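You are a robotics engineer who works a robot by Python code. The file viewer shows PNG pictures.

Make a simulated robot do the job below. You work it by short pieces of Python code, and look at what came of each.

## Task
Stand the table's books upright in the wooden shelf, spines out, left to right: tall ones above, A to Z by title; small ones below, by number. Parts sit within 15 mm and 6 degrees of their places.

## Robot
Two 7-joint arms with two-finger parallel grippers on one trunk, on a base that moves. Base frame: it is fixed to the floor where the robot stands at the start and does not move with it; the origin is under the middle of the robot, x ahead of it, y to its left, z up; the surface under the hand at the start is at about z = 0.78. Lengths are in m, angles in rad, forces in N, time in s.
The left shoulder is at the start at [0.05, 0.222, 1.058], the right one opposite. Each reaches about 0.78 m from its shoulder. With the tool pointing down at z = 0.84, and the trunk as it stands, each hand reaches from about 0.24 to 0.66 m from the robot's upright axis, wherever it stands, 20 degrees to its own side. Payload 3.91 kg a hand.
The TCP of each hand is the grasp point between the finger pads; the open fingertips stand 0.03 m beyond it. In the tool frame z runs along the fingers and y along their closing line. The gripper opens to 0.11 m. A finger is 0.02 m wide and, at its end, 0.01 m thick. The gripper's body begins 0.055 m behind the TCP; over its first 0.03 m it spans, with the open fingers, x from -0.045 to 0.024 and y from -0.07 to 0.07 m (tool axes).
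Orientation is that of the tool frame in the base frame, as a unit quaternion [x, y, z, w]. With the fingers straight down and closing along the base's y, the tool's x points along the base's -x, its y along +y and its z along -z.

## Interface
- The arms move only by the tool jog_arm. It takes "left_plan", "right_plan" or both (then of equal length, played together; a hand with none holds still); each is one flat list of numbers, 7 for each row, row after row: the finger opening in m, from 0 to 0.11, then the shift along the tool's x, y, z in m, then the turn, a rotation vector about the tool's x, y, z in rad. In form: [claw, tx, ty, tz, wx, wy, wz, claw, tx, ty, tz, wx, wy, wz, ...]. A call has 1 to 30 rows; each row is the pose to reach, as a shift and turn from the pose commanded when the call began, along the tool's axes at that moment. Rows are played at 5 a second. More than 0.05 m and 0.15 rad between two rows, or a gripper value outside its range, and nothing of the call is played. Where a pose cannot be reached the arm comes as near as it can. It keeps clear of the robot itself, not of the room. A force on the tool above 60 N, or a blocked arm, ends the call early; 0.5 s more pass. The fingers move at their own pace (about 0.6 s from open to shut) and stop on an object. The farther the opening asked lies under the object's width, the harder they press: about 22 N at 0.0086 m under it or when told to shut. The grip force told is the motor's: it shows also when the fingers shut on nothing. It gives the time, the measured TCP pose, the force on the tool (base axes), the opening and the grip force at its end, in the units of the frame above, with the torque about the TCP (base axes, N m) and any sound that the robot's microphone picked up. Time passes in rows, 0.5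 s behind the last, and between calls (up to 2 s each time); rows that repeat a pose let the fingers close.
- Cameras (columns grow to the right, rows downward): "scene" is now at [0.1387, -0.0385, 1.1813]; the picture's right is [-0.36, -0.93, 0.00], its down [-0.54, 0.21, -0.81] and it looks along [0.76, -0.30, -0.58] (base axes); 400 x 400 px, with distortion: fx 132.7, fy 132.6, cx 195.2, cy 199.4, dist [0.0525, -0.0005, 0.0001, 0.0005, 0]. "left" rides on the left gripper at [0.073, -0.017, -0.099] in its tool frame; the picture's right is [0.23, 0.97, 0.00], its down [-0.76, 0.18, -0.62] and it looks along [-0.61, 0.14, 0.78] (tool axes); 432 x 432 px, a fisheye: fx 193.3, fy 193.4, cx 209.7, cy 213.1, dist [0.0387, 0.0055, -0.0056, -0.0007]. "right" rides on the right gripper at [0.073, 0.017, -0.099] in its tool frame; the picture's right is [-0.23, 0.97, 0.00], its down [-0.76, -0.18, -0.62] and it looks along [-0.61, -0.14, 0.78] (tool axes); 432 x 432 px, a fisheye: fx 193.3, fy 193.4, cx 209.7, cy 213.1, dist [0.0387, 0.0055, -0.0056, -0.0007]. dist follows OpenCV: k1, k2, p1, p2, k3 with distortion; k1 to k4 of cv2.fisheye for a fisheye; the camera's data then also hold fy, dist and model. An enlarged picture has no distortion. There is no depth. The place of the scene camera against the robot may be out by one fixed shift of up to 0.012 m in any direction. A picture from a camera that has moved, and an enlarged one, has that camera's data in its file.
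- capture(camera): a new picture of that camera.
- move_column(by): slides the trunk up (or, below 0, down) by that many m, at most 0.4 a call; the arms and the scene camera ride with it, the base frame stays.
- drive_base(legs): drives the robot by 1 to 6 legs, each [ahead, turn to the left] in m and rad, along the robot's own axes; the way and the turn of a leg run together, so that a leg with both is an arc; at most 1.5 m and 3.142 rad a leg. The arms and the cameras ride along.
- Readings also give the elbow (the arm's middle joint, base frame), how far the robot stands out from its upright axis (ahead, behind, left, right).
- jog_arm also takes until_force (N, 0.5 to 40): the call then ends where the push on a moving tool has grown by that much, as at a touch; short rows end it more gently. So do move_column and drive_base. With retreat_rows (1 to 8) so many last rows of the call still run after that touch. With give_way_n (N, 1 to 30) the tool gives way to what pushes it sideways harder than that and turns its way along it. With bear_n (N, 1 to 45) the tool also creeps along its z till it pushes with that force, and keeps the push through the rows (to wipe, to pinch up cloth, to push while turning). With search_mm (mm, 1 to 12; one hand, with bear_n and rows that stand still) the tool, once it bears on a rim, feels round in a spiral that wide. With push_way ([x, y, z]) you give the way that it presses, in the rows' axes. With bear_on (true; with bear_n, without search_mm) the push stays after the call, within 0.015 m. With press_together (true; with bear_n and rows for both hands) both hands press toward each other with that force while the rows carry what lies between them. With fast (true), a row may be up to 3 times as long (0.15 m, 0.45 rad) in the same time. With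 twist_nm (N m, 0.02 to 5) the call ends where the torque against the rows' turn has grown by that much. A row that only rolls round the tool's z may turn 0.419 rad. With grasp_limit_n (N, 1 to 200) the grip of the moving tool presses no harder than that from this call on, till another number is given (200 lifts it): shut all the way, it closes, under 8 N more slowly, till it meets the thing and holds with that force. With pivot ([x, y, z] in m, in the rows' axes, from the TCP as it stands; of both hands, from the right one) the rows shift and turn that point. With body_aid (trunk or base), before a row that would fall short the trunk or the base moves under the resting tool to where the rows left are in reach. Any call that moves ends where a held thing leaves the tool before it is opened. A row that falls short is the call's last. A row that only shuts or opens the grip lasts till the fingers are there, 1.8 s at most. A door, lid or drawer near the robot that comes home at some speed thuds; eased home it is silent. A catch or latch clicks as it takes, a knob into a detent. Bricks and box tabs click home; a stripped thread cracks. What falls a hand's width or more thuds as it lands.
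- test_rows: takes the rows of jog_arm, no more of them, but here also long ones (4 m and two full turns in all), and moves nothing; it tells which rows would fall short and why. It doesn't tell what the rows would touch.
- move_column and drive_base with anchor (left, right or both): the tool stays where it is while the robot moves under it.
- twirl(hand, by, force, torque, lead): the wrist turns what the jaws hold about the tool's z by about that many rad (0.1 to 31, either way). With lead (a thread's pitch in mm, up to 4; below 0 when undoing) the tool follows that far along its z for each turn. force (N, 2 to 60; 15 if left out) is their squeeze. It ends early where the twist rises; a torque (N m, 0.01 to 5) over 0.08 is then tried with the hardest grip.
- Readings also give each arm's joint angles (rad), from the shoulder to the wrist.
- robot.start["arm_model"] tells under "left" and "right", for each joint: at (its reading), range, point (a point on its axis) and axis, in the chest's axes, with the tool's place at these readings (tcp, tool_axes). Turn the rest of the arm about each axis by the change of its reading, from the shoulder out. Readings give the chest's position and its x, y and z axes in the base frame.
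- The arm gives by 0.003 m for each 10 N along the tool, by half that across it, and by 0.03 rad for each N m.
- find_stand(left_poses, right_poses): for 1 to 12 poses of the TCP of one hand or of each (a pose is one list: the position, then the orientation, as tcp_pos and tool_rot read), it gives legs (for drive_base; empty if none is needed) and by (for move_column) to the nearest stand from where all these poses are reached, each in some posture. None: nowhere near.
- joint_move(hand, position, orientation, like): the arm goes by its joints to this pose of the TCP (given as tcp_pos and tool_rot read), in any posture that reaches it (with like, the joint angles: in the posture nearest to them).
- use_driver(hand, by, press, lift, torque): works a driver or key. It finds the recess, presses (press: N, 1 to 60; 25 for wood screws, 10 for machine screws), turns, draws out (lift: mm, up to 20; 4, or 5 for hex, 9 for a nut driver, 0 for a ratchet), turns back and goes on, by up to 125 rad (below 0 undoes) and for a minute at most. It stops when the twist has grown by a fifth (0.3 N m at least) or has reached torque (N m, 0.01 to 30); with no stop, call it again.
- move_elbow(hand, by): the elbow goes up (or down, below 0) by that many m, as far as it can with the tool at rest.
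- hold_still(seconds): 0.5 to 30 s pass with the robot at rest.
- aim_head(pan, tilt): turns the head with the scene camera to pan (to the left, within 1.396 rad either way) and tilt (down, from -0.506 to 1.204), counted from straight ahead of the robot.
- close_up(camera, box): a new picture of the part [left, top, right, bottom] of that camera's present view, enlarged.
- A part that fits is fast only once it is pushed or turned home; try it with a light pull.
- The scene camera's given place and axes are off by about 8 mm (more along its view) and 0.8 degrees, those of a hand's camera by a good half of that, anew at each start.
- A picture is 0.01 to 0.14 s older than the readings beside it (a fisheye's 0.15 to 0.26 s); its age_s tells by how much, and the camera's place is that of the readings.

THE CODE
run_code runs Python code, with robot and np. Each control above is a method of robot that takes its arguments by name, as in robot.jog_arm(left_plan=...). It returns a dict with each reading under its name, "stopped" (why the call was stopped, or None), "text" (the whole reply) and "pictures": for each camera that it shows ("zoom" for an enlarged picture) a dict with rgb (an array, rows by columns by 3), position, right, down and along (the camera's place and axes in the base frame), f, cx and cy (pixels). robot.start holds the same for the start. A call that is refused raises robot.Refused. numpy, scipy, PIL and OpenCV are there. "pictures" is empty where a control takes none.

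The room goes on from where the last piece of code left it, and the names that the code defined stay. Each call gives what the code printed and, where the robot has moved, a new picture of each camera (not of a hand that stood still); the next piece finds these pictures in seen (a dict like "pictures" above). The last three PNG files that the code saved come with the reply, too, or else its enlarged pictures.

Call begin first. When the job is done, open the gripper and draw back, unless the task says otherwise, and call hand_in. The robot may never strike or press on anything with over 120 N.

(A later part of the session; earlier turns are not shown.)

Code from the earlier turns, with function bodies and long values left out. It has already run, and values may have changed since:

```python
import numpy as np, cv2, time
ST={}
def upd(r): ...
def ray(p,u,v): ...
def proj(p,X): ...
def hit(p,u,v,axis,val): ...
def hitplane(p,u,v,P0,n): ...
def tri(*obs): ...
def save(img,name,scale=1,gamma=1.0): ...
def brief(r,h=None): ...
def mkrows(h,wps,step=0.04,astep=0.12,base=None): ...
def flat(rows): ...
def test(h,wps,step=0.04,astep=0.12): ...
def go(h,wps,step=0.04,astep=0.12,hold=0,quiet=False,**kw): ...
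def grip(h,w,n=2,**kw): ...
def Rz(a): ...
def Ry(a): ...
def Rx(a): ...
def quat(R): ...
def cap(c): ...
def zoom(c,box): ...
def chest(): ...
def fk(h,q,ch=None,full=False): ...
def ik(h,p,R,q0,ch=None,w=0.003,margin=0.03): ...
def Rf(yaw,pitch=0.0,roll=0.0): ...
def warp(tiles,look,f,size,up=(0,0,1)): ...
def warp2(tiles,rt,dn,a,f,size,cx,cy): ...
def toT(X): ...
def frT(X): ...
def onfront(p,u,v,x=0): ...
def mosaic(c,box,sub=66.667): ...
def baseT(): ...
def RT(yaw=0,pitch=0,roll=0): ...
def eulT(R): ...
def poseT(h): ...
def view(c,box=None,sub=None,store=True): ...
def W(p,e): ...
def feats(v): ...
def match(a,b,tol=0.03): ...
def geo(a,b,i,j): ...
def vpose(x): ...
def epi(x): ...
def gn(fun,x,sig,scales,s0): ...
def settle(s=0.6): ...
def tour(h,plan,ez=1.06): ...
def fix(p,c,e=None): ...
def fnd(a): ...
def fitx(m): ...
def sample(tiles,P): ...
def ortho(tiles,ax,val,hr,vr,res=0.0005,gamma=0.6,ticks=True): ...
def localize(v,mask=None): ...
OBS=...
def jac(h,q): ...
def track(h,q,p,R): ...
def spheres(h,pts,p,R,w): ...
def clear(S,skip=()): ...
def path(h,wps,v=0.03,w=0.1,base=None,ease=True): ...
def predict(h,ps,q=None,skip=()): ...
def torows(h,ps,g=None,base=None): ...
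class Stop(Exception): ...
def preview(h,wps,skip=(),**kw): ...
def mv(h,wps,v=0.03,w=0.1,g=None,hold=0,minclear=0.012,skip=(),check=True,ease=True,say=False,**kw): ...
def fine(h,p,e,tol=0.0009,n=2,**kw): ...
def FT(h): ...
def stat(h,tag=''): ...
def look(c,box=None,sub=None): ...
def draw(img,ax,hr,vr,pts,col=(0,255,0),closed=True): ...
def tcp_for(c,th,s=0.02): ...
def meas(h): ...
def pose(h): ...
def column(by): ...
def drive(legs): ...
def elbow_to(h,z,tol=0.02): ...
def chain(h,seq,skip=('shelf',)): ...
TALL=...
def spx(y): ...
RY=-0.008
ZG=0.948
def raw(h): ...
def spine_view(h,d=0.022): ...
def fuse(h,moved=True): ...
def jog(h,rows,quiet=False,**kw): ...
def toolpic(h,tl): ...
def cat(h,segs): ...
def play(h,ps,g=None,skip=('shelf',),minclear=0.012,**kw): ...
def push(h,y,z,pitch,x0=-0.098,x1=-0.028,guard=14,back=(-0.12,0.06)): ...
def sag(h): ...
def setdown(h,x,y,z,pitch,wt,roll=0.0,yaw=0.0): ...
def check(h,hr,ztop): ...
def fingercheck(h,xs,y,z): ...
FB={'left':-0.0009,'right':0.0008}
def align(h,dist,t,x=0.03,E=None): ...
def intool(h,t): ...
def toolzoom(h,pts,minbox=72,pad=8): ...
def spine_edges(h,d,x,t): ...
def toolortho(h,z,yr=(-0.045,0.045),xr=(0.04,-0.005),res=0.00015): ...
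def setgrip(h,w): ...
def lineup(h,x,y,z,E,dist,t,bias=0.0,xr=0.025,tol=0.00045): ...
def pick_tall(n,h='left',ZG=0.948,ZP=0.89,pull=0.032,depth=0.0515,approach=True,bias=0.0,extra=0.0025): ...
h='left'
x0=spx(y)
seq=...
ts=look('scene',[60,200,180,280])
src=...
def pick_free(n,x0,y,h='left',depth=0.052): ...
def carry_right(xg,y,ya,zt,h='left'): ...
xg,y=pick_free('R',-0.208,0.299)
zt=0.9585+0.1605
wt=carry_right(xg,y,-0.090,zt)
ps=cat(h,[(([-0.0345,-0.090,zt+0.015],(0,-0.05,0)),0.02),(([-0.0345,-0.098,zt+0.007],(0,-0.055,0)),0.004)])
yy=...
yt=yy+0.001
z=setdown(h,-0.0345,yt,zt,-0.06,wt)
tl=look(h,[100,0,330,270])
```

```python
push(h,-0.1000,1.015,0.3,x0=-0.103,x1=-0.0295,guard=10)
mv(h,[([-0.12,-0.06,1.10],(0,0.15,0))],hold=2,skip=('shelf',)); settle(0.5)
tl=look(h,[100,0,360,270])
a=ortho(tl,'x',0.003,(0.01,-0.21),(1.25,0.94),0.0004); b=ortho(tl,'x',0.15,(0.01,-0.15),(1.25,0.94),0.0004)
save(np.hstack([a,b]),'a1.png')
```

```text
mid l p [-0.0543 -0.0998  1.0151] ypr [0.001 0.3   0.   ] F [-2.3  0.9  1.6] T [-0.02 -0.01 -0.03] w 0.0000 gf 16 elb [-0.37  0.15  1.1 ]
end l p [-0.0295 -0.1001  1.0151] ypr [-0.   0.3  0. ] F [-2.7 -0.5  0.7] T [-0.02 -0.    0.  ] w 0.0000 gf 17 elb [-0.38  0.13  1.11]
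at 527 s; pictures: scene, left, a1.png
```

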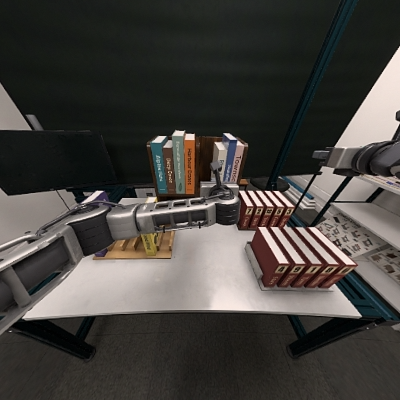

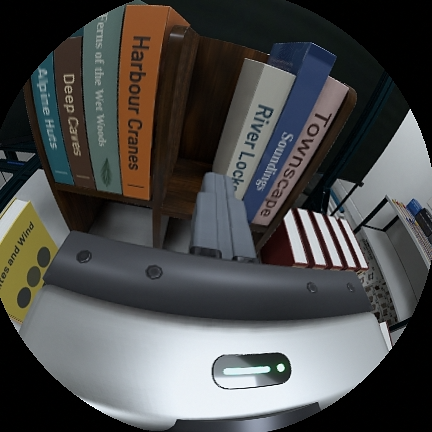

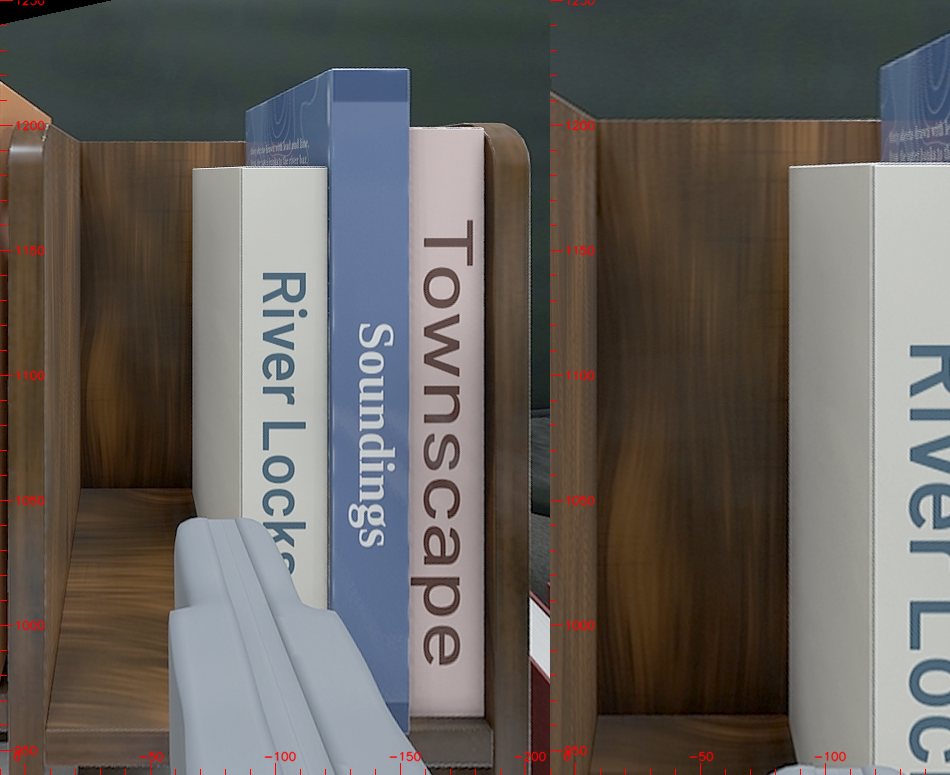

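```python
mv(h,[([-0.18,0.10,1.15],(0,0.15,0)),([-0.22,0.38,1.14],(0,0.1,0))],v=0.04); print(ST['left_joint angles'])
xg,y=pick_free('M',-0.211,0.405)
wt=carry_right(xg,y,-0.060,zt)
ps=cat(h,[(([-0.0345,-0.060,zt+0.015],(0,-0.05,0)),0.02),(([-0.0345,-0.066,zt+0.007],(0,-0.055,0)),0.004)]); play(h,ps); stat(h,'in')
for yy in (-0.0685,-0.070):
    mv(h,[([-0.0345,yy,zt+0.005],(0,-0.06,0))],v=0.002,check=False,hold=2); stat(h)
    if FT(h)[0][1]>2.0: break
yt=yy+0.0005
z=setdown(h,-0.0345,yt,zt-0.001,-0.06,wt)
grip(h,0.033+0.02,n=2,quiet=True)
mv(h,[([-0.11,yt,z+0.002],(0,0,0))],v=0.02,skip=('shelf',),hold=2); settle(0.5)
tl=look(h,[100,0,330,270]); save(ortho(tl,'x',-0.054,(-0.0,-0.15),(1.25,1.0),0.0004),'a1.png')
```

```text
[1.115, 1.655, -1.264, 2.325, -0.077, -0.675, -1.485]
[-0.0164  0.0157] 0.032019567960341694
deep l p [-0.1891  0.4047  0.948 ] ypr [-0.008 -0.     0.   ] F [-0.1 -1.8  0.2] T [-0.06  0.03 -0.16] w 0.0329 gf 22 elb [-0.56  0.53  1.13]
before bay l p [-0.1501 -0.0601  1.1409] ypr [-0.    -0.029  0.   ] F [-0.4 -0.6 -7.3] T [0.02 0.38 0.01] w 0.0329 gf 23 elb [-0.35  0.23  1.13]
   raw [-0.1505 -0.0604  1.1406] [-0.002 -0.025  0.003] chest [0.0905, -0.2033, 1.1911]
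in l p [-0.0343 -0.0659  1.1257] ypr [-0.    -0.054  0.   ] F [-0.4  1.  -6.8] T [-0.03  0.39  0.02] w 0.0329 gf 22 elb [-0.35  0.19  1.14]
  off by [ 0.0029  0.0021 -0.0003] [ 0.    -0.003  0.   ] n 1
 l p [-0.0345 -0.0685  1.124 ] ypr [ 0.   -0.06  0.  ] F [-1.6  0.1 -7. ] T [-0.01  0.38  0.02] w 0.0329 gf 22 elb [-0.35  0.19  1.14]
 l p [-0.0345 -0.07    1.1238] ypr [-0.   -0.06 -0.  ] F [ 0.3 -0.3 -7.1] T [-0.01  0.36  0.02] w 0.0329 gf 22 elb [-0.35  0.19  1.13]
down 0.0000 l p [-0.0344 -0.0696  1.1181] ypr [ 0.   -0.06 -0.  ] F [ 0.8  0.3 -7.2] T [-0.01  0.38  0.08] w 0.0329 gf 22 elb [-0.35  0.18  1.13]
down -0.0015 l p [-0.0344 -0.0696  1.1167] ypr [-0.   -0.06 -0.  ] F [-0.1  0.3 -2.9] T [-0.02  0.27  0.08] w 0.0329 gf 22 elb [-0.36  0.19  1.13]
at 554 s; pictures: scene, left, a1.png
```

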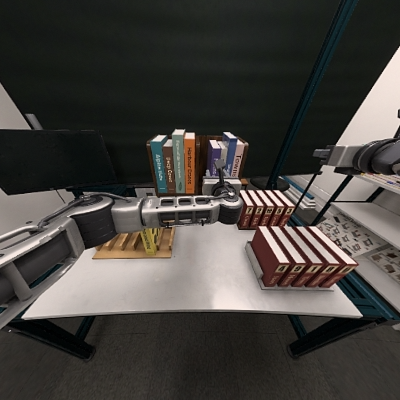

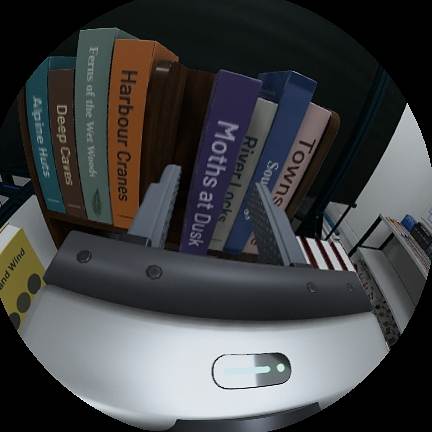

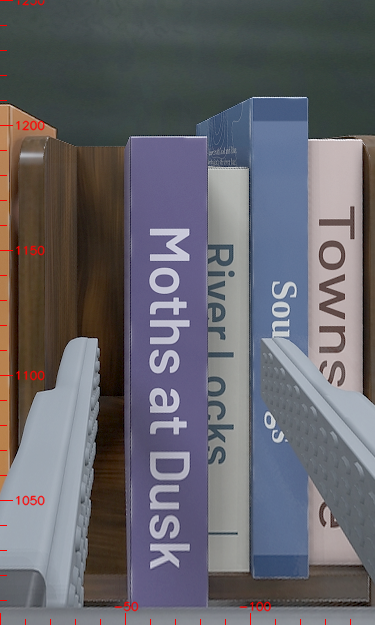

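```python
push(h,-0.0672,1.015,0.3,x0=-0.10,x1=-0.0300,guard=10)
mv(h,[([-0.12,-0.047,1.10],(0,0.15,0))],hold=2,skip=('shelf',)); settle(0.5)
tl=look(h,[100,0,360,270])
a=ortho(tl,'x',0.002,(0.02,-0.13),(1.23,0.95),0.0004); b=ortho(tl,'x',0.153,(0.02,-0.10),(1.23,0.95),0.0004)
save(np.hstack([a,b]),'a1.png')
```

```text
mid l p [-0.0533 -0.0671  1.0149] ypr [0.  0.3 0. ] F [-3.5 -0.   1.1] T [-0.   -0.04  0.  ] w 0.0003 gf 17 elb [-0.36  0.19  1.1 ]
end l p [-0.03   -0.0671  1.015 ] ypr [0.  0.3 0. ] F [-2.   0.7 -0.5] T [0.05 0.01 0.02] w 0.0003 gf 17 elb [-0.36  0.17  1.1 ]
at 564 s; pictures: scene, left, a1.png
```

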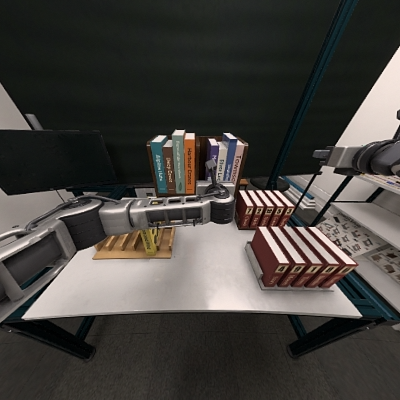

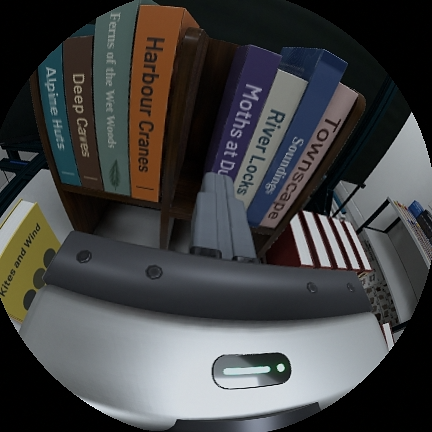

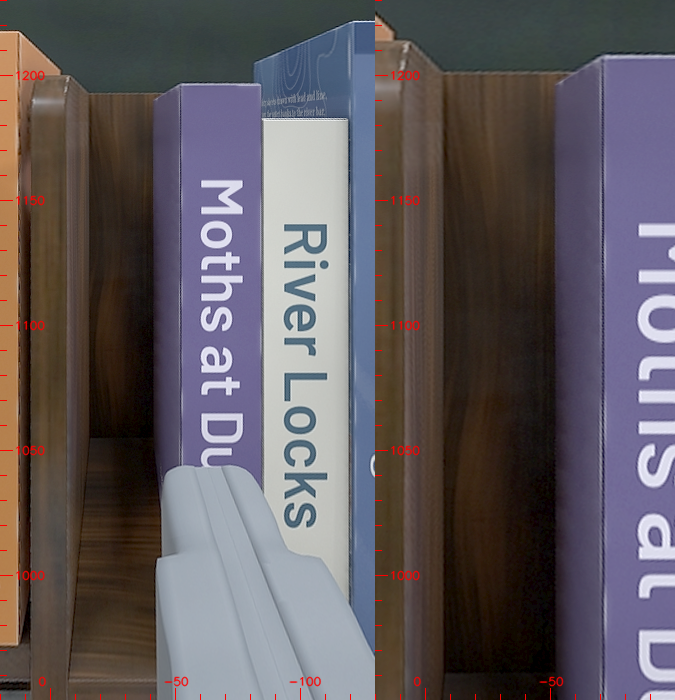

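```python
mv(h,[([-0.18,0.10,1.12],(0,0.15,0))],v=0.04)
xg,y=pick_free('K',-0.211,0.195); yt=-0.0300
ps=cat(h,[(([xg,y,ZG+0.01],(RY,0,0)),0.01),(([xg,y,1.10],None),0.04),(([-0.15,yt,zt+0.022],(0,-0.03,0)),0.035)])
play(h,ps+[ps[-1]]*2); stat(h,'before bay'); raw(h); wt=-FT(h)[0][2]
r=mv(h,[([-0.115,yt,zt+0.02],(0,-0.04,0))],v=0.005,until_force=4,check=False); stat(h,'entry')
if r['stopped']: raise Stop('touch at entry')
ps=cat(h,[(([-0.0345,yt,zt+0.012],(0,-0.055,0)),0.02),(([-0.0345,yt-0.001,zt+0.002],(0,-0.06,0)),0.005)])
play(h,ps); stat(h,'in'); z=setdown(h,-0.0345,yt-0.001,zt-0.001,-0.06,wt)
grip(h,0.0345+0.02,n=2,quiet=True)
mv(h,[([-0.11,yt,z+0.002],(0,0,0))],v=0.02,skip=('shelf',),hold=2); settle(0.5)
tl=look(h,[100,0,330,270]); save(ortho(tl,'x',-0.052,(0.04,-0.11),(1.25,1.0),0.0004),'a1.png')
```

```text
[-0.0201  0.0159] 0.035966379130112205
deep l p [-0.1891  0.1965  0.948 ] ypr [-0.008  0.    -0.   ] F [ 0.5 -0.3  0.4] T [-0.05 -0.01  0.03] w 0.0351 gf 22 elb [-0.46  0.45  1.07]
before bay l p [-0.15   -0.0302  1.1408] ypr [ 0.   -0.03  0.  ] F [-0.5 -0.1 -6.8] T [-0.02  0.32  0.  ] w 0.0350 gf 22 elb [-0.35  0.26  1.12]
   raw [-0.15   -0.0317  1.1399] [ 0.002 -0.03   0.002] chest [0.0903, -0.203, 1.1901]
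entry l p [-0.115  -0.03    1.1388] ypr [ 0.   -0.04  0.  ] F [ 0.4 -0.1 -6.4] T [0.03 0.34 0.02] w 0.0350 gf 22 elb [-0.35  0.26  1.13]
in l p [-0.0343 -0.0309  1.1209] ypr [ 0.   -0.06  0.  ] F [-0.2  0.5 -6.2] T [0.01 0.34 0.01] w 0.0350 gf 22 elb [-0.35  0.23  1.13]
down 0.0000 l p [-0.0344 -0.0309  1.1178] ypr [ 0.   -0.06 -0.  ] F [-0.6 -1.  -6.6] T [-0.01  0.38 -0.01] w 0.0350 gf 22 elb [-0.35  0.23  1.13]
down -0.0015 l p [-0.0344 -0.0308  1.1165] ypr [ 0.    -0.061  0.   ] F [ 0.1  0.5 -3.6] T [ 0.02  0.39 -0.01] w 0.0350 gf 22 elb [-0.35  0.23  1.13]
at 588 s; pictures: scene, left, a1.png
```

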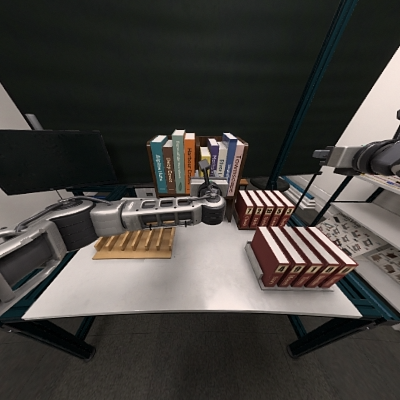

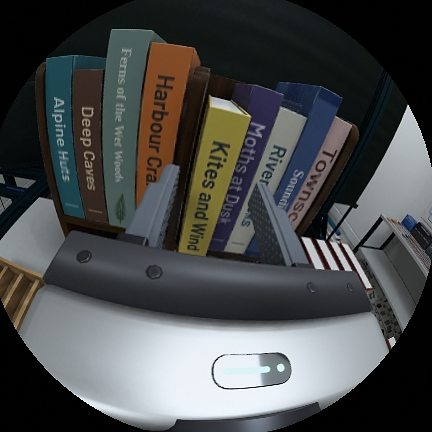

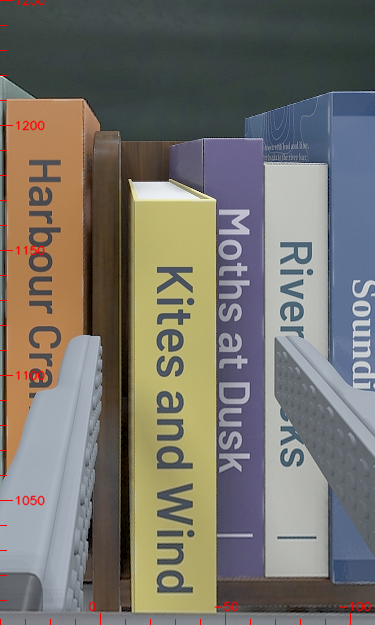

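```python
push(h,-0.0302,1.015,0.3,x0=-0.10,x1=-0.0290,guard=10)
mv(h,[([-0.18,0.12,1.13],(0,0.15,0)),([-0.18,0.38,1.16],(0,0.2,0))],v=0.04,skip=('shelf',),hold=2); settle(0.5)
ts=look('scene',[85,115,265,270])
save(ortho(ts,'x',0.002,(0.22,-0.22),(1.25,0.76),0.0005),'a1.png')
save(np.vstack([ortho(ts,'z',0.78,(0.3,-0.02),(0.06,-0.10),0.0004),ortho(ts,'z',0.826,(0.3,-0.02),(0.0,-0.12),0.0004)]),'a2.png')
```

```text
mid l p [-0.0525 -0.0304  1.0152] ypr [-0.   0.3 -0. ] F [-2.5 -0.4  1.8] T [ 0.04 -0.02  0.01] w 0.0000 gf 17 elb [-0.36  0.23  1.09]
end l p [-0.0293 -0.0302  1.0153] ypr [-0.   0.3  0. ] F [-2.1  0.3  0.9] T [-0.03 -0.01 -0.02] w 0.0000 gf 17 elb [-0.36  0.22  1.1 ]
at 600 s; pictures: scene, left, a1.png, a2.png
```

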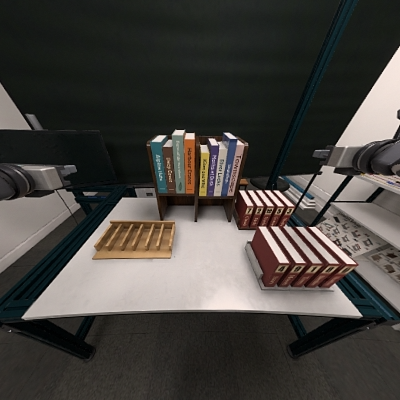

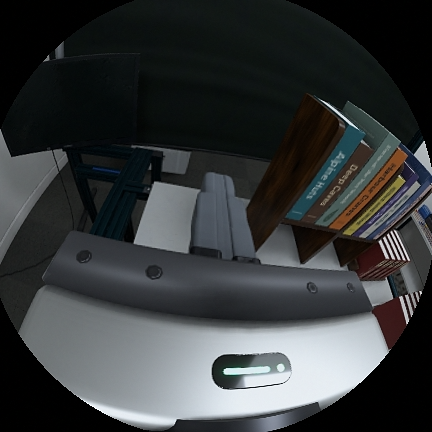

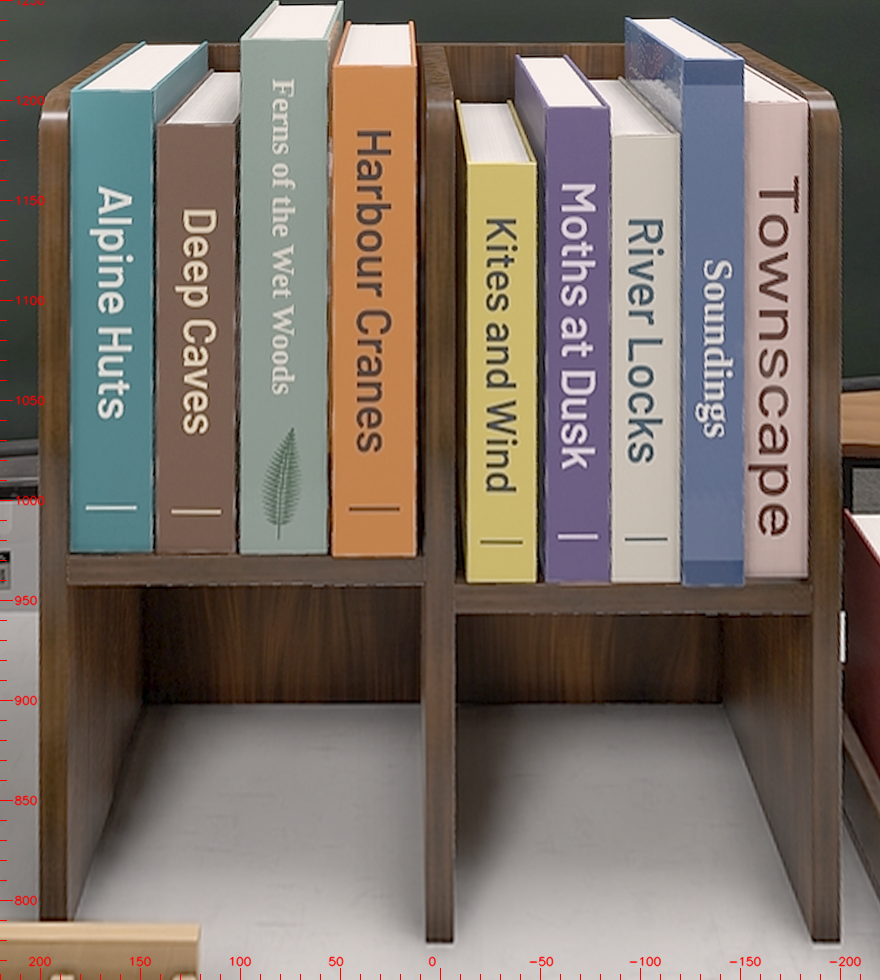

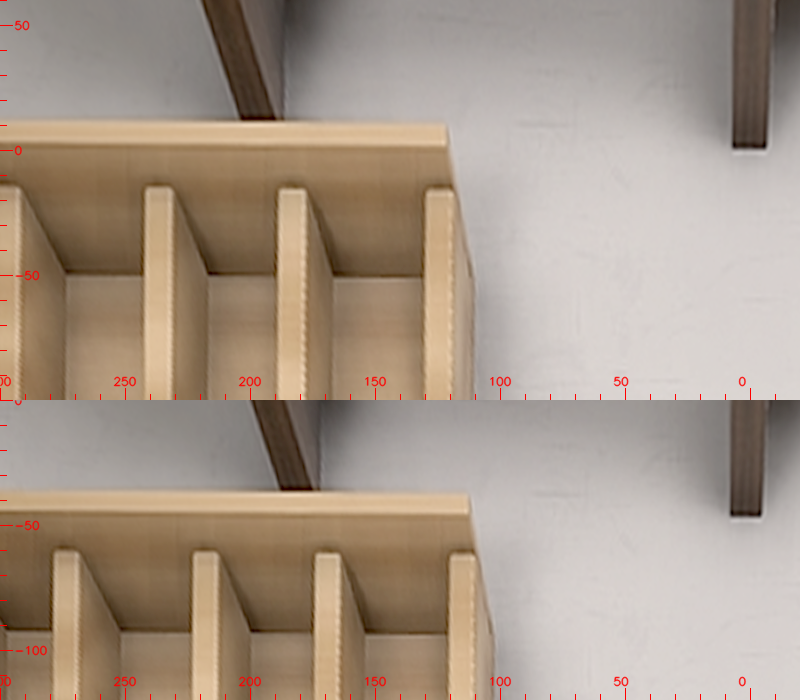

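```python
OBS['rackT']=([-0.222,0.11,0.78],[-0.056,0.435,0.819]); OBS['rail']=([-0.057,0.11,0.78],[-0.048,0.435,0.838])
OBS['shelf']=([-0.001,-0.2,0.78],[0.17,0.2,1.235])
drive([[-0.21,0],[0,-0.7]])
b,hd=baseT(); d=(-0.10-b[1])/np.sin(hd)
drive([[d,0],[0,-hd]])
b,hd=baseT(); drive([[-0.668-b[0],0]])
stat('left'); stat('right'); print(ST['left_joint angles'],ST['right_joint angles'],ST['chest position'])
ts=look('scene',[190,180,340,310])
save(ortho(ts,'z',0.938,(-0.21,-0.49),(0.13,-0.35),0.0005),'a1.png')
```

```text
base (array([-0.9025,  0.0242]), np.float64(-0.6898332477013224))
base (array([-0.7513, -0.0987]), np.float64(0.007759617947477759))
base (array([-0.6701, -0.099 ]), np.float64(0.009505400245666706))
 l p [-0.1634  0.2639  1.1566] ypr [0.007 0.199 0.001] F [-0.2  0.4 -0.2] T [-0.    0.01  0.01] w 0.0000 gf 17 elb [-0.59  0.42  1.19]
 r p [-0.1058 -0.4943  1.2003] ypr [0.018 0.205 0.001] F [ 0.3  0.1 -0.1] T [-0.03 -0.02 -0.01] w 0.0000 gf 18 elb [-0.55 -0.61  1.2 ]
[1.306, 1.524, -1.281, 2.187, 0.354, -0.695, -1.862] [1.571, 1.431, -1.412, 1.895, 0.703, -0.581, -2.21] [0.0838, -0.3276, 1.1921]
at 611 s; pictures: scene, right, left, a1.png
```

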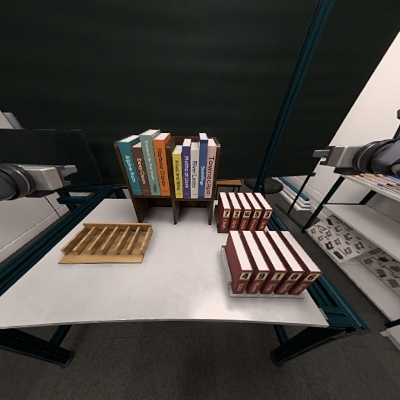

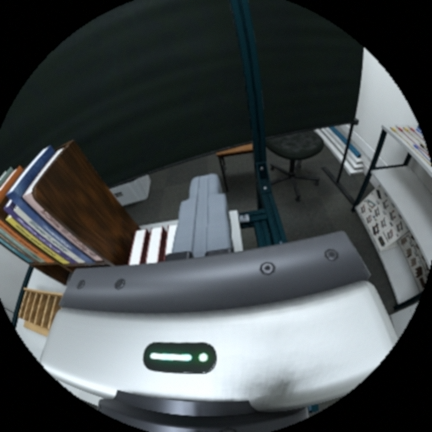

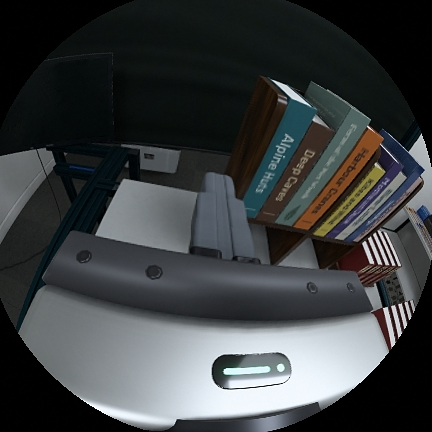

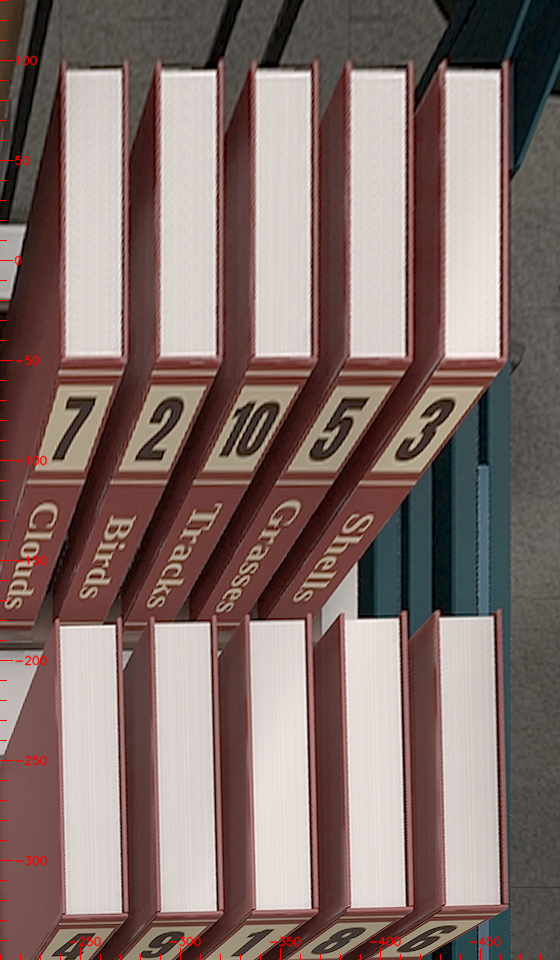

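```python
SM={}
for n,y in zip([4,9,1,8,6],[-0.2558,-0.3033,-0.3508,-0.3985,-0.446]): SM[n]=dict(xs=-0.329+0.022*(-0.2558-y),y=y,yaw=0.022,xg=0.065)
for n,y in zip([7,2,10,5,3],[-0.2568,-0.3045,-0.3518,-0.3993,-0.447]): SM[n]=dict(xs=-0.050,y=y,yaw=-0.007,xg=0.045)
for n,s in SM.items(): OBS[n]=([s['xs'],s['y']-0.018,0.78],[s['xs']+0.15,s['y']+0.018,0.938])
TS=0.0335; PP=1.0
h='right'
for n in (1,3,6):
    s=SM[n]; x=s['xs']+s['xg']; E=(s['yaw'],PP,0)
    print(n); chain(h,[([-0.15,-0.35,1.12],(0,0.7,0)),([x,s['y'],1.05],E),([x,s['y'],0.946],E),([x,s['y'],1.111],E),([-0.16,s['y'],1.111],E),([-0.16,-0.06,1.111],(0,PP,0)),([-0.13,-0.06,0.938],None)],skip=(n,))
print('left'); chain('left',[([-0.22,0.05,1.0],(0,0.5,0)),([-0.22,-0.06,0.87],None),([-0.176,-0.06,0.87],None),([-0.17,0.06,0.873],None),([-0.034,0.06,0.872],None),([-0.034,0.168,0.872],None),([-0.17,-0.168,0.89],None),([-0.034,-0.168,0.872],None)],skip=('shelf',4))
```

```text
1
[-0.15 -0.35  1.12] {'q': array([ 1.62,  1.12, -1.45,  2.09,  0.93, -1.24, -2.07]), 'elb': array([-0.468, -0.578,  1.202]), 'clear': (0.1843, 'body', 9), 'err': 0.0, 'jm': (0.42, 4)}
[-0.262 -0.351  1.05 ] {'q': array([ 1.57,  1.29, -1.49,  2.38,  1.12, -1.36, -2.02]), 'elb': array([-0.513, -0.6  ,  1.194]), 'clear': (0.1357, 'body', 8), 'err': 0.0002, 'jm': (0.14, 4)}
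[-0.262 -0.351  0.946] {'q': array([ 1.33,  1.26, -1.67,  2.32,  0.74, -1.16, -1.89]), 'elb': array([-0.508, -0.597,  1.164]), 'clear': (0.0318, 'body', 9), 'err': 0.0, 'jm': (0.14, 4)}
[-0.262 -0.351  1.111] {'q': array([ 1.71,  1.26, -1.39,  2.33,  1.32, -1.49, -2.08]), 'elb': array([-0.507, -0.597,  1.211]), 'clear': (0.0455, 'body', 9), 'err': 0.0, 'jm': (0.14, 4)}
[-0.16  -0.351  1.111] {'q': array([ 1.67,  1.04, -1.43,  1.93,  1.26, -1.4 , -2.25]), 'elb': array([-0.449, -0.566,  1.212]), 'clear': (0.1937, 'body', 'shelf'), 'err': 0.0, 'jm': (0.23, 4)}
[-0.16  -0.06   1.111] {'q': array([ 1.72,  0.14, -1.49,  1.54,  1.15, -1.58, -1.75]), 'elb': array([-0.324, -0.34 ,  1.238]), 'clear': (0.1254, 'cam', 'shelf'), 'err': 0.0, 'jm': (0.43, 6)}
[-0.13  -0.06   0.938] {'q': array([ 1.43,  0.11, -1.71,  1.39,  0.89, -1.29, -1.69]), 'elb': array([-0.323, -0.33 ,  1.149]), 'clear': (0.0951, 'cam', 'shelf'), 'err': 0.0, 'jm': (0.45, 6)}
3
[-0.15 -0.35  1.12] {'q': array([ 1.62,  1.12, -1.45,  2.09,  0.93, -1.24, -2.07]), 'elb': array([-0.468, -0.578,  1.202]), 'clear': (0.1843, 'body', 9), 'err': 0.0, 'jm': (0.42, 4)}
[-0.005 -0.447  1.05 ] {'q': array([ 1.56,  0.77, -1.48,  1.06,  1.34, -1.1 , -2.8 ]), 'elb': array([-0.388, -0.511,  1.191]), 'clear': (0.1376, 'body', 5), 'err': 0.0, 'jm': (0.2, 7)}
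[-0.005 -0.447  0.946] {'q': array([ 1.38,  0.74, -1.52,  1.01,  1.3 , -0.89, -2.78]), 'elb': array([-0.387, -0.505,  1.148]), 'clear': (0.0393, 'body', 5), 'err': 0.0003, 'jm': (0.21, 7)}
[-0.005 -0.447  1.111] {'q': array([ 1.67,  0.74, -1.46,  1.01,  1.37, -1.21, -2.84]), 'elb': array([-0.385, -0.505,  1.217]), 'clear': (0.051, 'body', 5), 'err': 0.0002, 'jm': (0.16, 7)}
[-0.16  -0.447  1.111] {'q': array([ 1.69,  1.24, -1.45,  1.85,  1.34, -1.32, -2.5 ]), 'elb': array([-0.502, -0.595,  1.208]), 'clear': (0.1889, 'body', 'shelf'), 'err': 0.0003, 'jm': (0.21, 7)}
[-0.16  -0.06   1.111] {'q': array([ 1.74,  0.14, -1.51,  1.54,  1.17, -1.56, -1.74]), 'elb': array([-0.325, -0.341,  1.242]), 'clear': (0.1256, 'cam', 'shelf'), 'err': 0.0, 'jm': (0.44, 6)}
[-0.13  -0.06   0.938] {'q': array([ 1.45,  0.1 , -1.73,  1.39,  0.9 , -1.28, -1.68]), 'elb': array([-0.322, -0.329,  1.154]), 'clear': (0.0951, 'cam', 'shelf'), 'err': 0.0, 'jm': (0.47, 6)}
6
[-0.15 -0.35  1.12] {'q': array([ 1.62,  1.12, -1.45,  2.09,  0.93, -1.24, -2.07]), 'elb': array([-0.468, -0.578,  1.202]), 'clear': (0.1843, 'body', 9), 'err': 0.0, 'jm': (0.42, 4)}
[-0.26  -0.446  1.05 ] {'q': array([ 1.56,  1.57, -1.49,  2.26,  1.24, -1.19, -2.4 ]), 'elb': array([-0.595, -0.618,  1.194]), 'clear': (0.1357, 'body', 8), 'err': 0.0, 'jm': (0.25, 4)}
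[-0.26  -0.446  0.946] {'q': array([ 1.36,  1.53, -1.69,  2.21,  0.91, -0.91, -2.23]), 'elb': array([-0.584, -0.617,  1.183]), 'clear': (0.0318, 'body', 8), 'err': 0.0, 'jm': (0.25, 4)}
[-0.26  -0.446  1.111] {'q': array([ 1.68,  1.53, -1.38,  2.22,  1.4 , -1.36, -2.45]), 'elb': array([-0.585, -0.617,  1.199]), 'clear': (0.0455, 'body', 8), 'err': 0.0, 'jm': (0.25, 4)}
[-0.16  -0.446  1.111] {'q': array([ 1.66,  1.25, -1.41,  1.84,  1.34, -1.32, -2.54]), 'elb': array([-0.502, -0.595,  1.205]), 'clear': (0.1967, 'body', 8), 'err': 0.0, 'jm': (0.34, 4)}
[-0.16  -0.06   1.111] {'q': array([ 1.72,  0.14, -1.49,  1.54,  1.15, -1.58, -1.75]), 'elb': array([-0.324, -0.34 ,  1.237]), 'clear': (0.1255, 'cam', 'shelf'), 'err': 0.0, 'jm': (0.43, 6)}
[-0.13  -0.06   0.938] {'q': array([ 1.43,  0.11, -1.71,  1.39,  0.89, -1.29, -1.69]), 'elb': array([-0.323, -0.33 ,  1.149]), 'clear': (0.0951, 'cam', 'shelf'), 'err': 0.0, 'jm': (0.45, 6)}
left
[-0.22  0.05  1.  ] {'q': array([ 1.09,  0.84, -1.49,  2.34,  0.08, -1.49, -1.63]), 'elb': array([-0.435,  0.335,  1.095]), 'clear': (0.1826, 'body', 'rackT'), 'err': 0.0, 'jm': (0.13, 4)}
[-0.22 -0.06  0.87] {'q': array([ 0.88,  0.4 , -1.67,  1.88, -0.23, -1.49, -1.47]), 'elb': array([-0.407,  0.224,  1.011]), 'clear': (0.0778, 'body', 'table'), 'err': 0.0, 'jm': (0.2, 4)}
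[-0.176 -0.06   0.87 ] {'q': array([ 0.93,  0.38, -1.63,  1.75, -0.17, -1.37, -1.49]), 'elb': array([-0.397,  0.217,  1.021]), 'clear': (0.0778, 'body', 'table'), 'err': 0.0, 'jm': (0.54, 6)}
[-0.17   0.06   0.873] {'q': array([ 0.95,  0.75, -1.64,  1.91, -0.18, -1.16, -1.46]), 'elb': array([-0.437,  0.314,  1.057]), 'clear': (0.0462, 'body', 'rackT'), 'err': 0.0002, 'jm': (0.6, 4)}
[-0.034  0.06   0.872] {'q': array([ 1.09,  0.52, -1.59,  1.34,  0.01, -0.81, -1.56]), 'elb': array([-0.386,  0.256,  1.067]), 'clear': (0.0408, 'body', 'rackT'), 'err': 0.0, 'jm': (0.65, 4)}
[-0.034  0.168  0.872] {'q': array([ 1.09,  0.75, -1.59,  1.35,  0.  , -0.6 , -1.56]), 'elb': array([-0.419,  0.313,  1.084]), 'clear': (0.0408, 'body', 'rackT'), 'err': 0.0002, 'jm': (0.95, 2)}
[-0.17  -0.168  0.89 ] {'q': array([ 0.97,  0.03, -1.62,  1.48, -0.1 , -1.45, -1.51]), 'elb': array([-0.376,  0.115,  1.024]), 'clear': (0.0415, 'body', 'rackT'), 'err': 0.0003, 'jm': (0.43, 2)}
[-0.034 -0.168  0.872] {'q': array([ 1.06, -0.2 , -1.56,  0.73, -0.01, -0.92, -1.58]), 'elb': array([-0.369,  0.048,  1.053]), 'clear': (0.025, 'body', 7), 'err': 0.0001, 'jm': (0.21, 2)}
at 611 s; pictures: none, as the robot has not moved
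```

```python
src=r'''
def estcam(h,t):
    """a tool-frame picture placed in the room by the filtered pose"""
    p,R=pose(h); q=dict(t); q['position']=p+R@t['position']
    for k in ('right','down','along'): q[k]=R@t[k]
    return q
def estzoom(h,ptsT,**kw):
    p,R=pose(h); return estcam(h,toolzoom(h,(frT(np.array(ptsT))-p)@R,**kw))
def pages(h,xs,y,z):
    """y of the white page block's two edges at each x of xs, on a book's top at height z"""
    t=estzoom(h,[[x+a,y+b,z] for x in xs for a in (-0.005,0.005) for b in (-0.03,0.03)]); out=[]
    ys=np.arange(y-0.025,y+0.025,0.0001)
    for x in xs:
        Y,X=np.meshgrid(ys,np.arange(x-0.004,x+0.004,0.0005))
        w=sample([t],frT(np.stack([X,Y,np.full_like(X,z)],-1))).astype(float)[...,1].mean(0)
        c=len(ys)//2; hi=np.median(w[c-60:c+60]); th=0.62*hi; a=b=c
        while a>0 and w[a]>th: a-=1
        while b<len(ys)-1 and w[b]>th: b+=1
        out.append((ys[a],ys[b]))
    return np.array(out),t
'''
open('/workdir/lib13.py','w').write(src); exec(src)
h='right'; n=1; s=SM[n]; x=s['xs']+s['xg']; E=(s['yaw'],PP,0)
mv(h,[([-0.15,-0.38,1.12],(0,0.7,0)),([x,s['y'],1.03],E)],g=TS+0.01,hold=1)
mv(h,[([x,s['y'],0.98],E)],v=0.01,hold=1); mv(h,[([x,s['y'],0.973],E)],v=0.005,hold=1,g=TS+0.003); settle(0.5); stat(h); raw(h)
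e,tz=pages(h,[x+0.04,x+0.07],s['y'],0.936); print(e,e.mean(1),e[:,1]-e[:,0])
tz=estzoom(h,[[x+a,s['y']+b,0.938] for a in (0,0.09) for b in (-0.045,0.045)])
a=ortho([tz],'z',0.938,(s['y']+0.045,s['y']-0.045),(x+0.09,x-0.0),0.00018)
b=toolortho(h,0.0295,xr=(0.04,-0.005),res=0.00018)
save(np.vstack([a,b[:,:a.shape[1]]]),'a1.png')
```

```text
r p [-0.2622 -0.351   0.973 ] ypr [ 0.021  1.002 -0.001] F [ 0.1 -0.6 -0.1] T [0.01 0.02 0.03] w 0.0367 gf 0 elb [-0.51 -0.6   1.17]
   raw [-0.2629 -0.3517  0.973 ] [ 0.016  1.006 -0.005] chest [0.085, -0.327, 1.1943]
[[-0.3641 -0.336 ]
 [-0.3635 -0.3353]] [-0.3501 -0.3494] [0.0281 0.0282]
at 617 s; pictures: scene, right, a1.png
```

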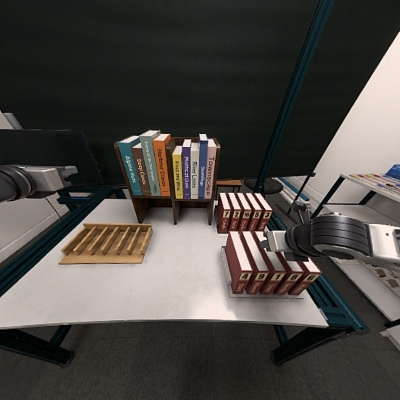

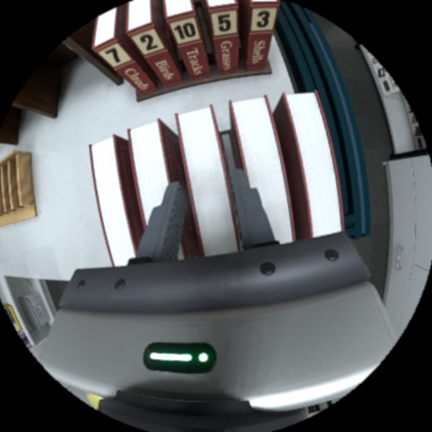

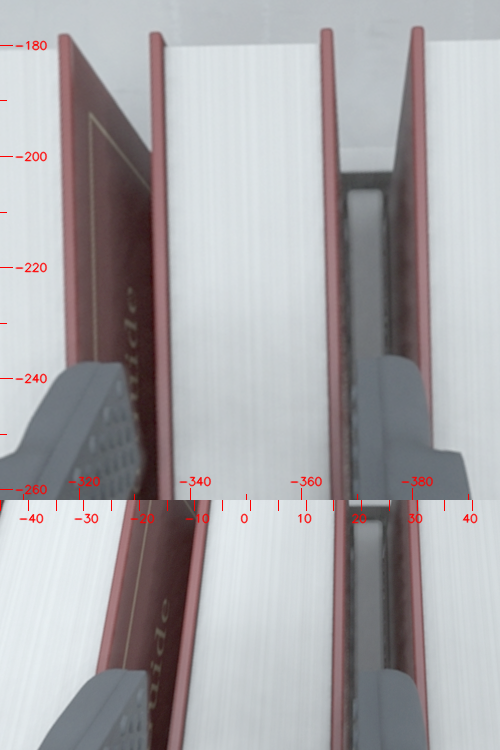

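```python
FB['right']=0.0005
src=r'''
STAGE=dict(xs=-0.19,y=-0.06)
def top_pick(n,approach=True):
    h='right'; s=SM[n]; x=s['xs']+s['xg']; E=(s['yaw'],PP,0); y=s['y']+s['yaw']*(s['xg']-0.075)
    if approach:
        mv(h,[([min(x,-0.13),y,1.10],(0,0.85,0)),([x,y,1.03],E)],g=TS+0.01,hold=1,v=0.035)
        mv(h,[([x,y,0.98],E)],v=0.015,hold=1); mv(h,[([x,y,0.973],E)],v=0.005,hold=1,g=TS+0.003)
    for i in range(4):
        settle(0.5); e,_=pages(h,[x+0.04,x+0.07],y,0.936); yc=e.mean()-0.055*s['yaw']+0.0007; off=yc-poseT(h)[0][1]
        print('   pages w',(e[:,1]-e[:,0]).round(4),'off %.4f'%off)
        if np.abs(e[:,1]-e[:,0]-0.0282).max()>0.0015 or abs(off)>0.006: raise Stop('pages not found')
        y=yc
        if abs(off)<0.0005: break
        mv(h,[([x,y,0.973],E)],check=False,hold=1)
    r=mv(h,[([x,y,0.946],E)],v=0.004,until_force=4,skip=(n,))
    if r['stopped']: stat(h); raise Stop('touch on the way in')
    grip(h,0.0,n=3,quiet=True); stat(h,'closed')
    if abs(ST[h+'_gripper_width']-TS)>0.002: raise Stop('width')
    OBS.pop(n); mv(h,[([x,y,0.958],E)],v=0.005,hold=2); stat(h,'lifted')
    return x,y
def to_stage(n,x,y):
    h='right'; s=SM[n]; E=(0,PP,0); xt=STAGE['xs']+s['xg']; yt=STAGE['y']
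    ps=cat(h,[(([x,y,1.118],(s['yaw'],PP,0)),0.03),(([xt-0.02,y,1.118],E),0.035),(([xt-0.01,yt,1.11],E),0.04),(([xt,yt,0.95],E),0.03)])
    play(h,ps+[ps[-1]],skip=()); stat(h,'over stage'); wt=-FT(h)[0][2]
    mv(h,[([xt,yt,0.941],E)],v=0.004,check=False); z=setdown(h,xt,yt,0.939,PP,4.4)
    grip(h,TS+0.02,n=2,quiet=True)
    mv(h,[([xt,yt,1.0],E)],v=0.02); mv(h,[([xt-0.02,-0.16,1.09],(0,0.9,0)),([-0.17,-0.42,1.13],(0,0.8,0))],v=0.04,hold=1)
'''
open('/workdir/lib14.py','w').write(src); exec(src)
x,y=top_pick(1,approach=False)
to_stage(1,x,y); settle(0.5)
ts=look('scene',[140,190,230,290])
save(np.hstack([ortho(ts,'z',0.93,(0,-0.12),(0,-0.22),0.0004),ortho(ts,'z',0.78,(0,-0.12),(0,-0.22),0.0004)]),'a1.png')
```

```text
pages w [0.0281 0.0281] off 0.0009
   pages w [0.0282 0.0283] off -0.0001
closed r p [-0.262  -0.3503  0.946 ] ypr [0.023 1.001 0.002] F [-0.5 -0.2 -0.5] T [-0.01 -0.09  0.  ] w 0.0334 gf 22 elb [-0.51 -0.59  1.16]
lifted r p [-0.2619 -0.3501  0.9579] ypr [0.023 1.    0.002] F [ 0.1 -0.9 -3.7] T [-0.    0.02  0.  ] w 0.0334 gf 22 elb [-0.51 -0.6   1.17]
over stage r p [-0.125  -0.0602  0.9498] ypr [0.001 1.    0.001] F [ 0.6 -0.5 -5. ] T [ 0.01  0.08 -0.03] w 0.0334 gf 22 elb [-0.32 -0.33  1.15]
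down 0.0000 r p [-0.125  -0.0601  0.9389] ypr [-0.001  1.    -0.   ] F [-0.1 -0.  -3.9] T [-0.05 -0.04 -0.02] w 0.0334 gf 22 elb [-0.32 -0.33  1.15]
down -0.0015 r p [-0.1249 -0.06    0.9376] ypr [-0.     0.999  0.   ] F [ 1.3 -1.1  0.1] T [-0.07 -0.06  0.  ] w 0.0334 gf 22 elb [-0.32 -0.33  1.15]
at 638 s; pictures: scene, right, a1.png
```

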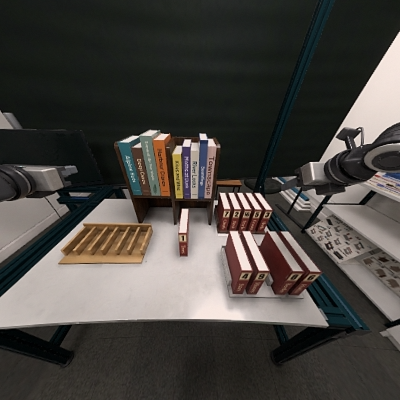

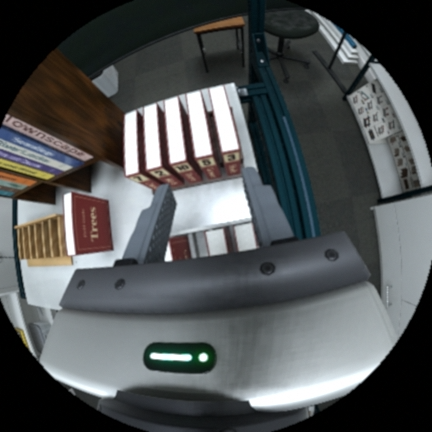

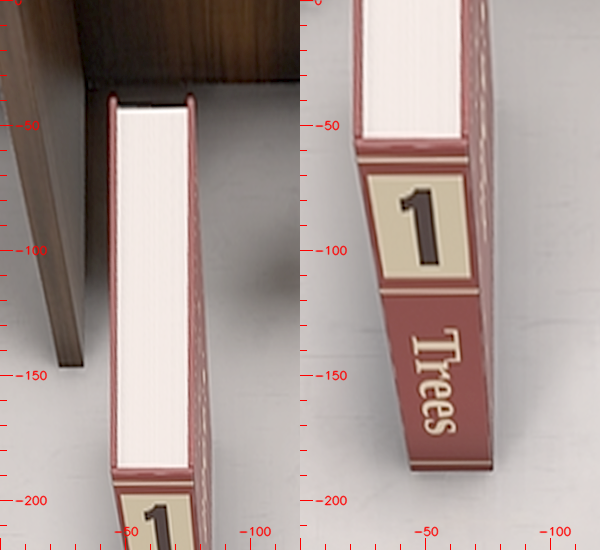

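```python
src=r'''
PI=0.5; ZI=0.872; TIP=0.0311
def stage_grip(xs,y,depth):
    h='left'; E=(0,PI,0); p,_=poseT(h)
    wps=[([xs-0.06,y,0.96],E),([xs-0.05,y,ZI],E)]
    if p[1]>0.2: wps=[([-0.2,0.12,1.05],(0,0.4,0))]+wps
    mv(h,wps,g=TS+0.018,v=0.04,hold=1); settle(0.5)
    e,_=pages(h,[xs+0.015,xs+0.05],y,0.928); print('   pages',e.mean(1).round(4),(e[:,1]-e[:,0]).round(4))
    if np.abs(e[:,1]-e[:,0]-0.028).max()<0.003 and abs(e[0].mean()-y)<0.006: y=e[0].mean()-0.0005
    xg=xs+depth-TIP
    r=mv(h,[([xg,y,ZI],E)],v=0.005,until_force=3)
    if r['stopped']: stat(h); raise Stop('touch')
    grip(h,0.0,n=3,quiet=True); stat(h,'closed')
    if abs(ST[h+'_gripper_width']-TS)>0.002: raise Stop('width')
    return xg,y
def guarded(h,wps,f=4,v=0.005,tag=''):
    r=mv(h,wps,v=v,until_force=f,skip=('shelf',),minclear=0.006); stat(h,tag)
    if r['stopped']: raise Stop('touch '+tag)
'''
open('/workdir/lib15.py','w').write(src); exec(src)
h='left'
xg,y=stage_grip(-0.1885,-0.0605,0.036)
E=(0,PI-0.025,0); zc=ZI+0.005
mv(h,[([xg,y,zc],E)],v=0.005,check=False)
mv(h,[([xg+0.01,0.065,zc],E),([-0.03,0.065,zc],E)],v=0.025,skip=('shelf',),hold=1); stat(h,'in lane')
ts=look('scene',[110,170,200,260])
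save(ortho(ts,'y',0.065-0.0168,(-0.08,0.14),(0.97,0.76),0.0004),'a1.png')
```

```text
pages [-0.0596 -0.0596] [0.0279 0.0279]
closed l p [-0.1836 -0.0603  0.8722] ypr [0.002 0.501 0.001] F [ 0.4 -0.7 -0.3] T [0.02 0.02 0.01] w 0.0338 gf 22 elb [-0.4   0.22  1.03]
in lane l p [-0.0304  0.0649  0.8774] ypr [-0.     0.474 -0.   ] F [-0.8  0.3 -5. ] T [-0.02  0.27  0.  ] w 0.0338 gf 22 elb [-0.39  0.26  1.07]
at 650 s; pictures: scene, left, a1.png
```

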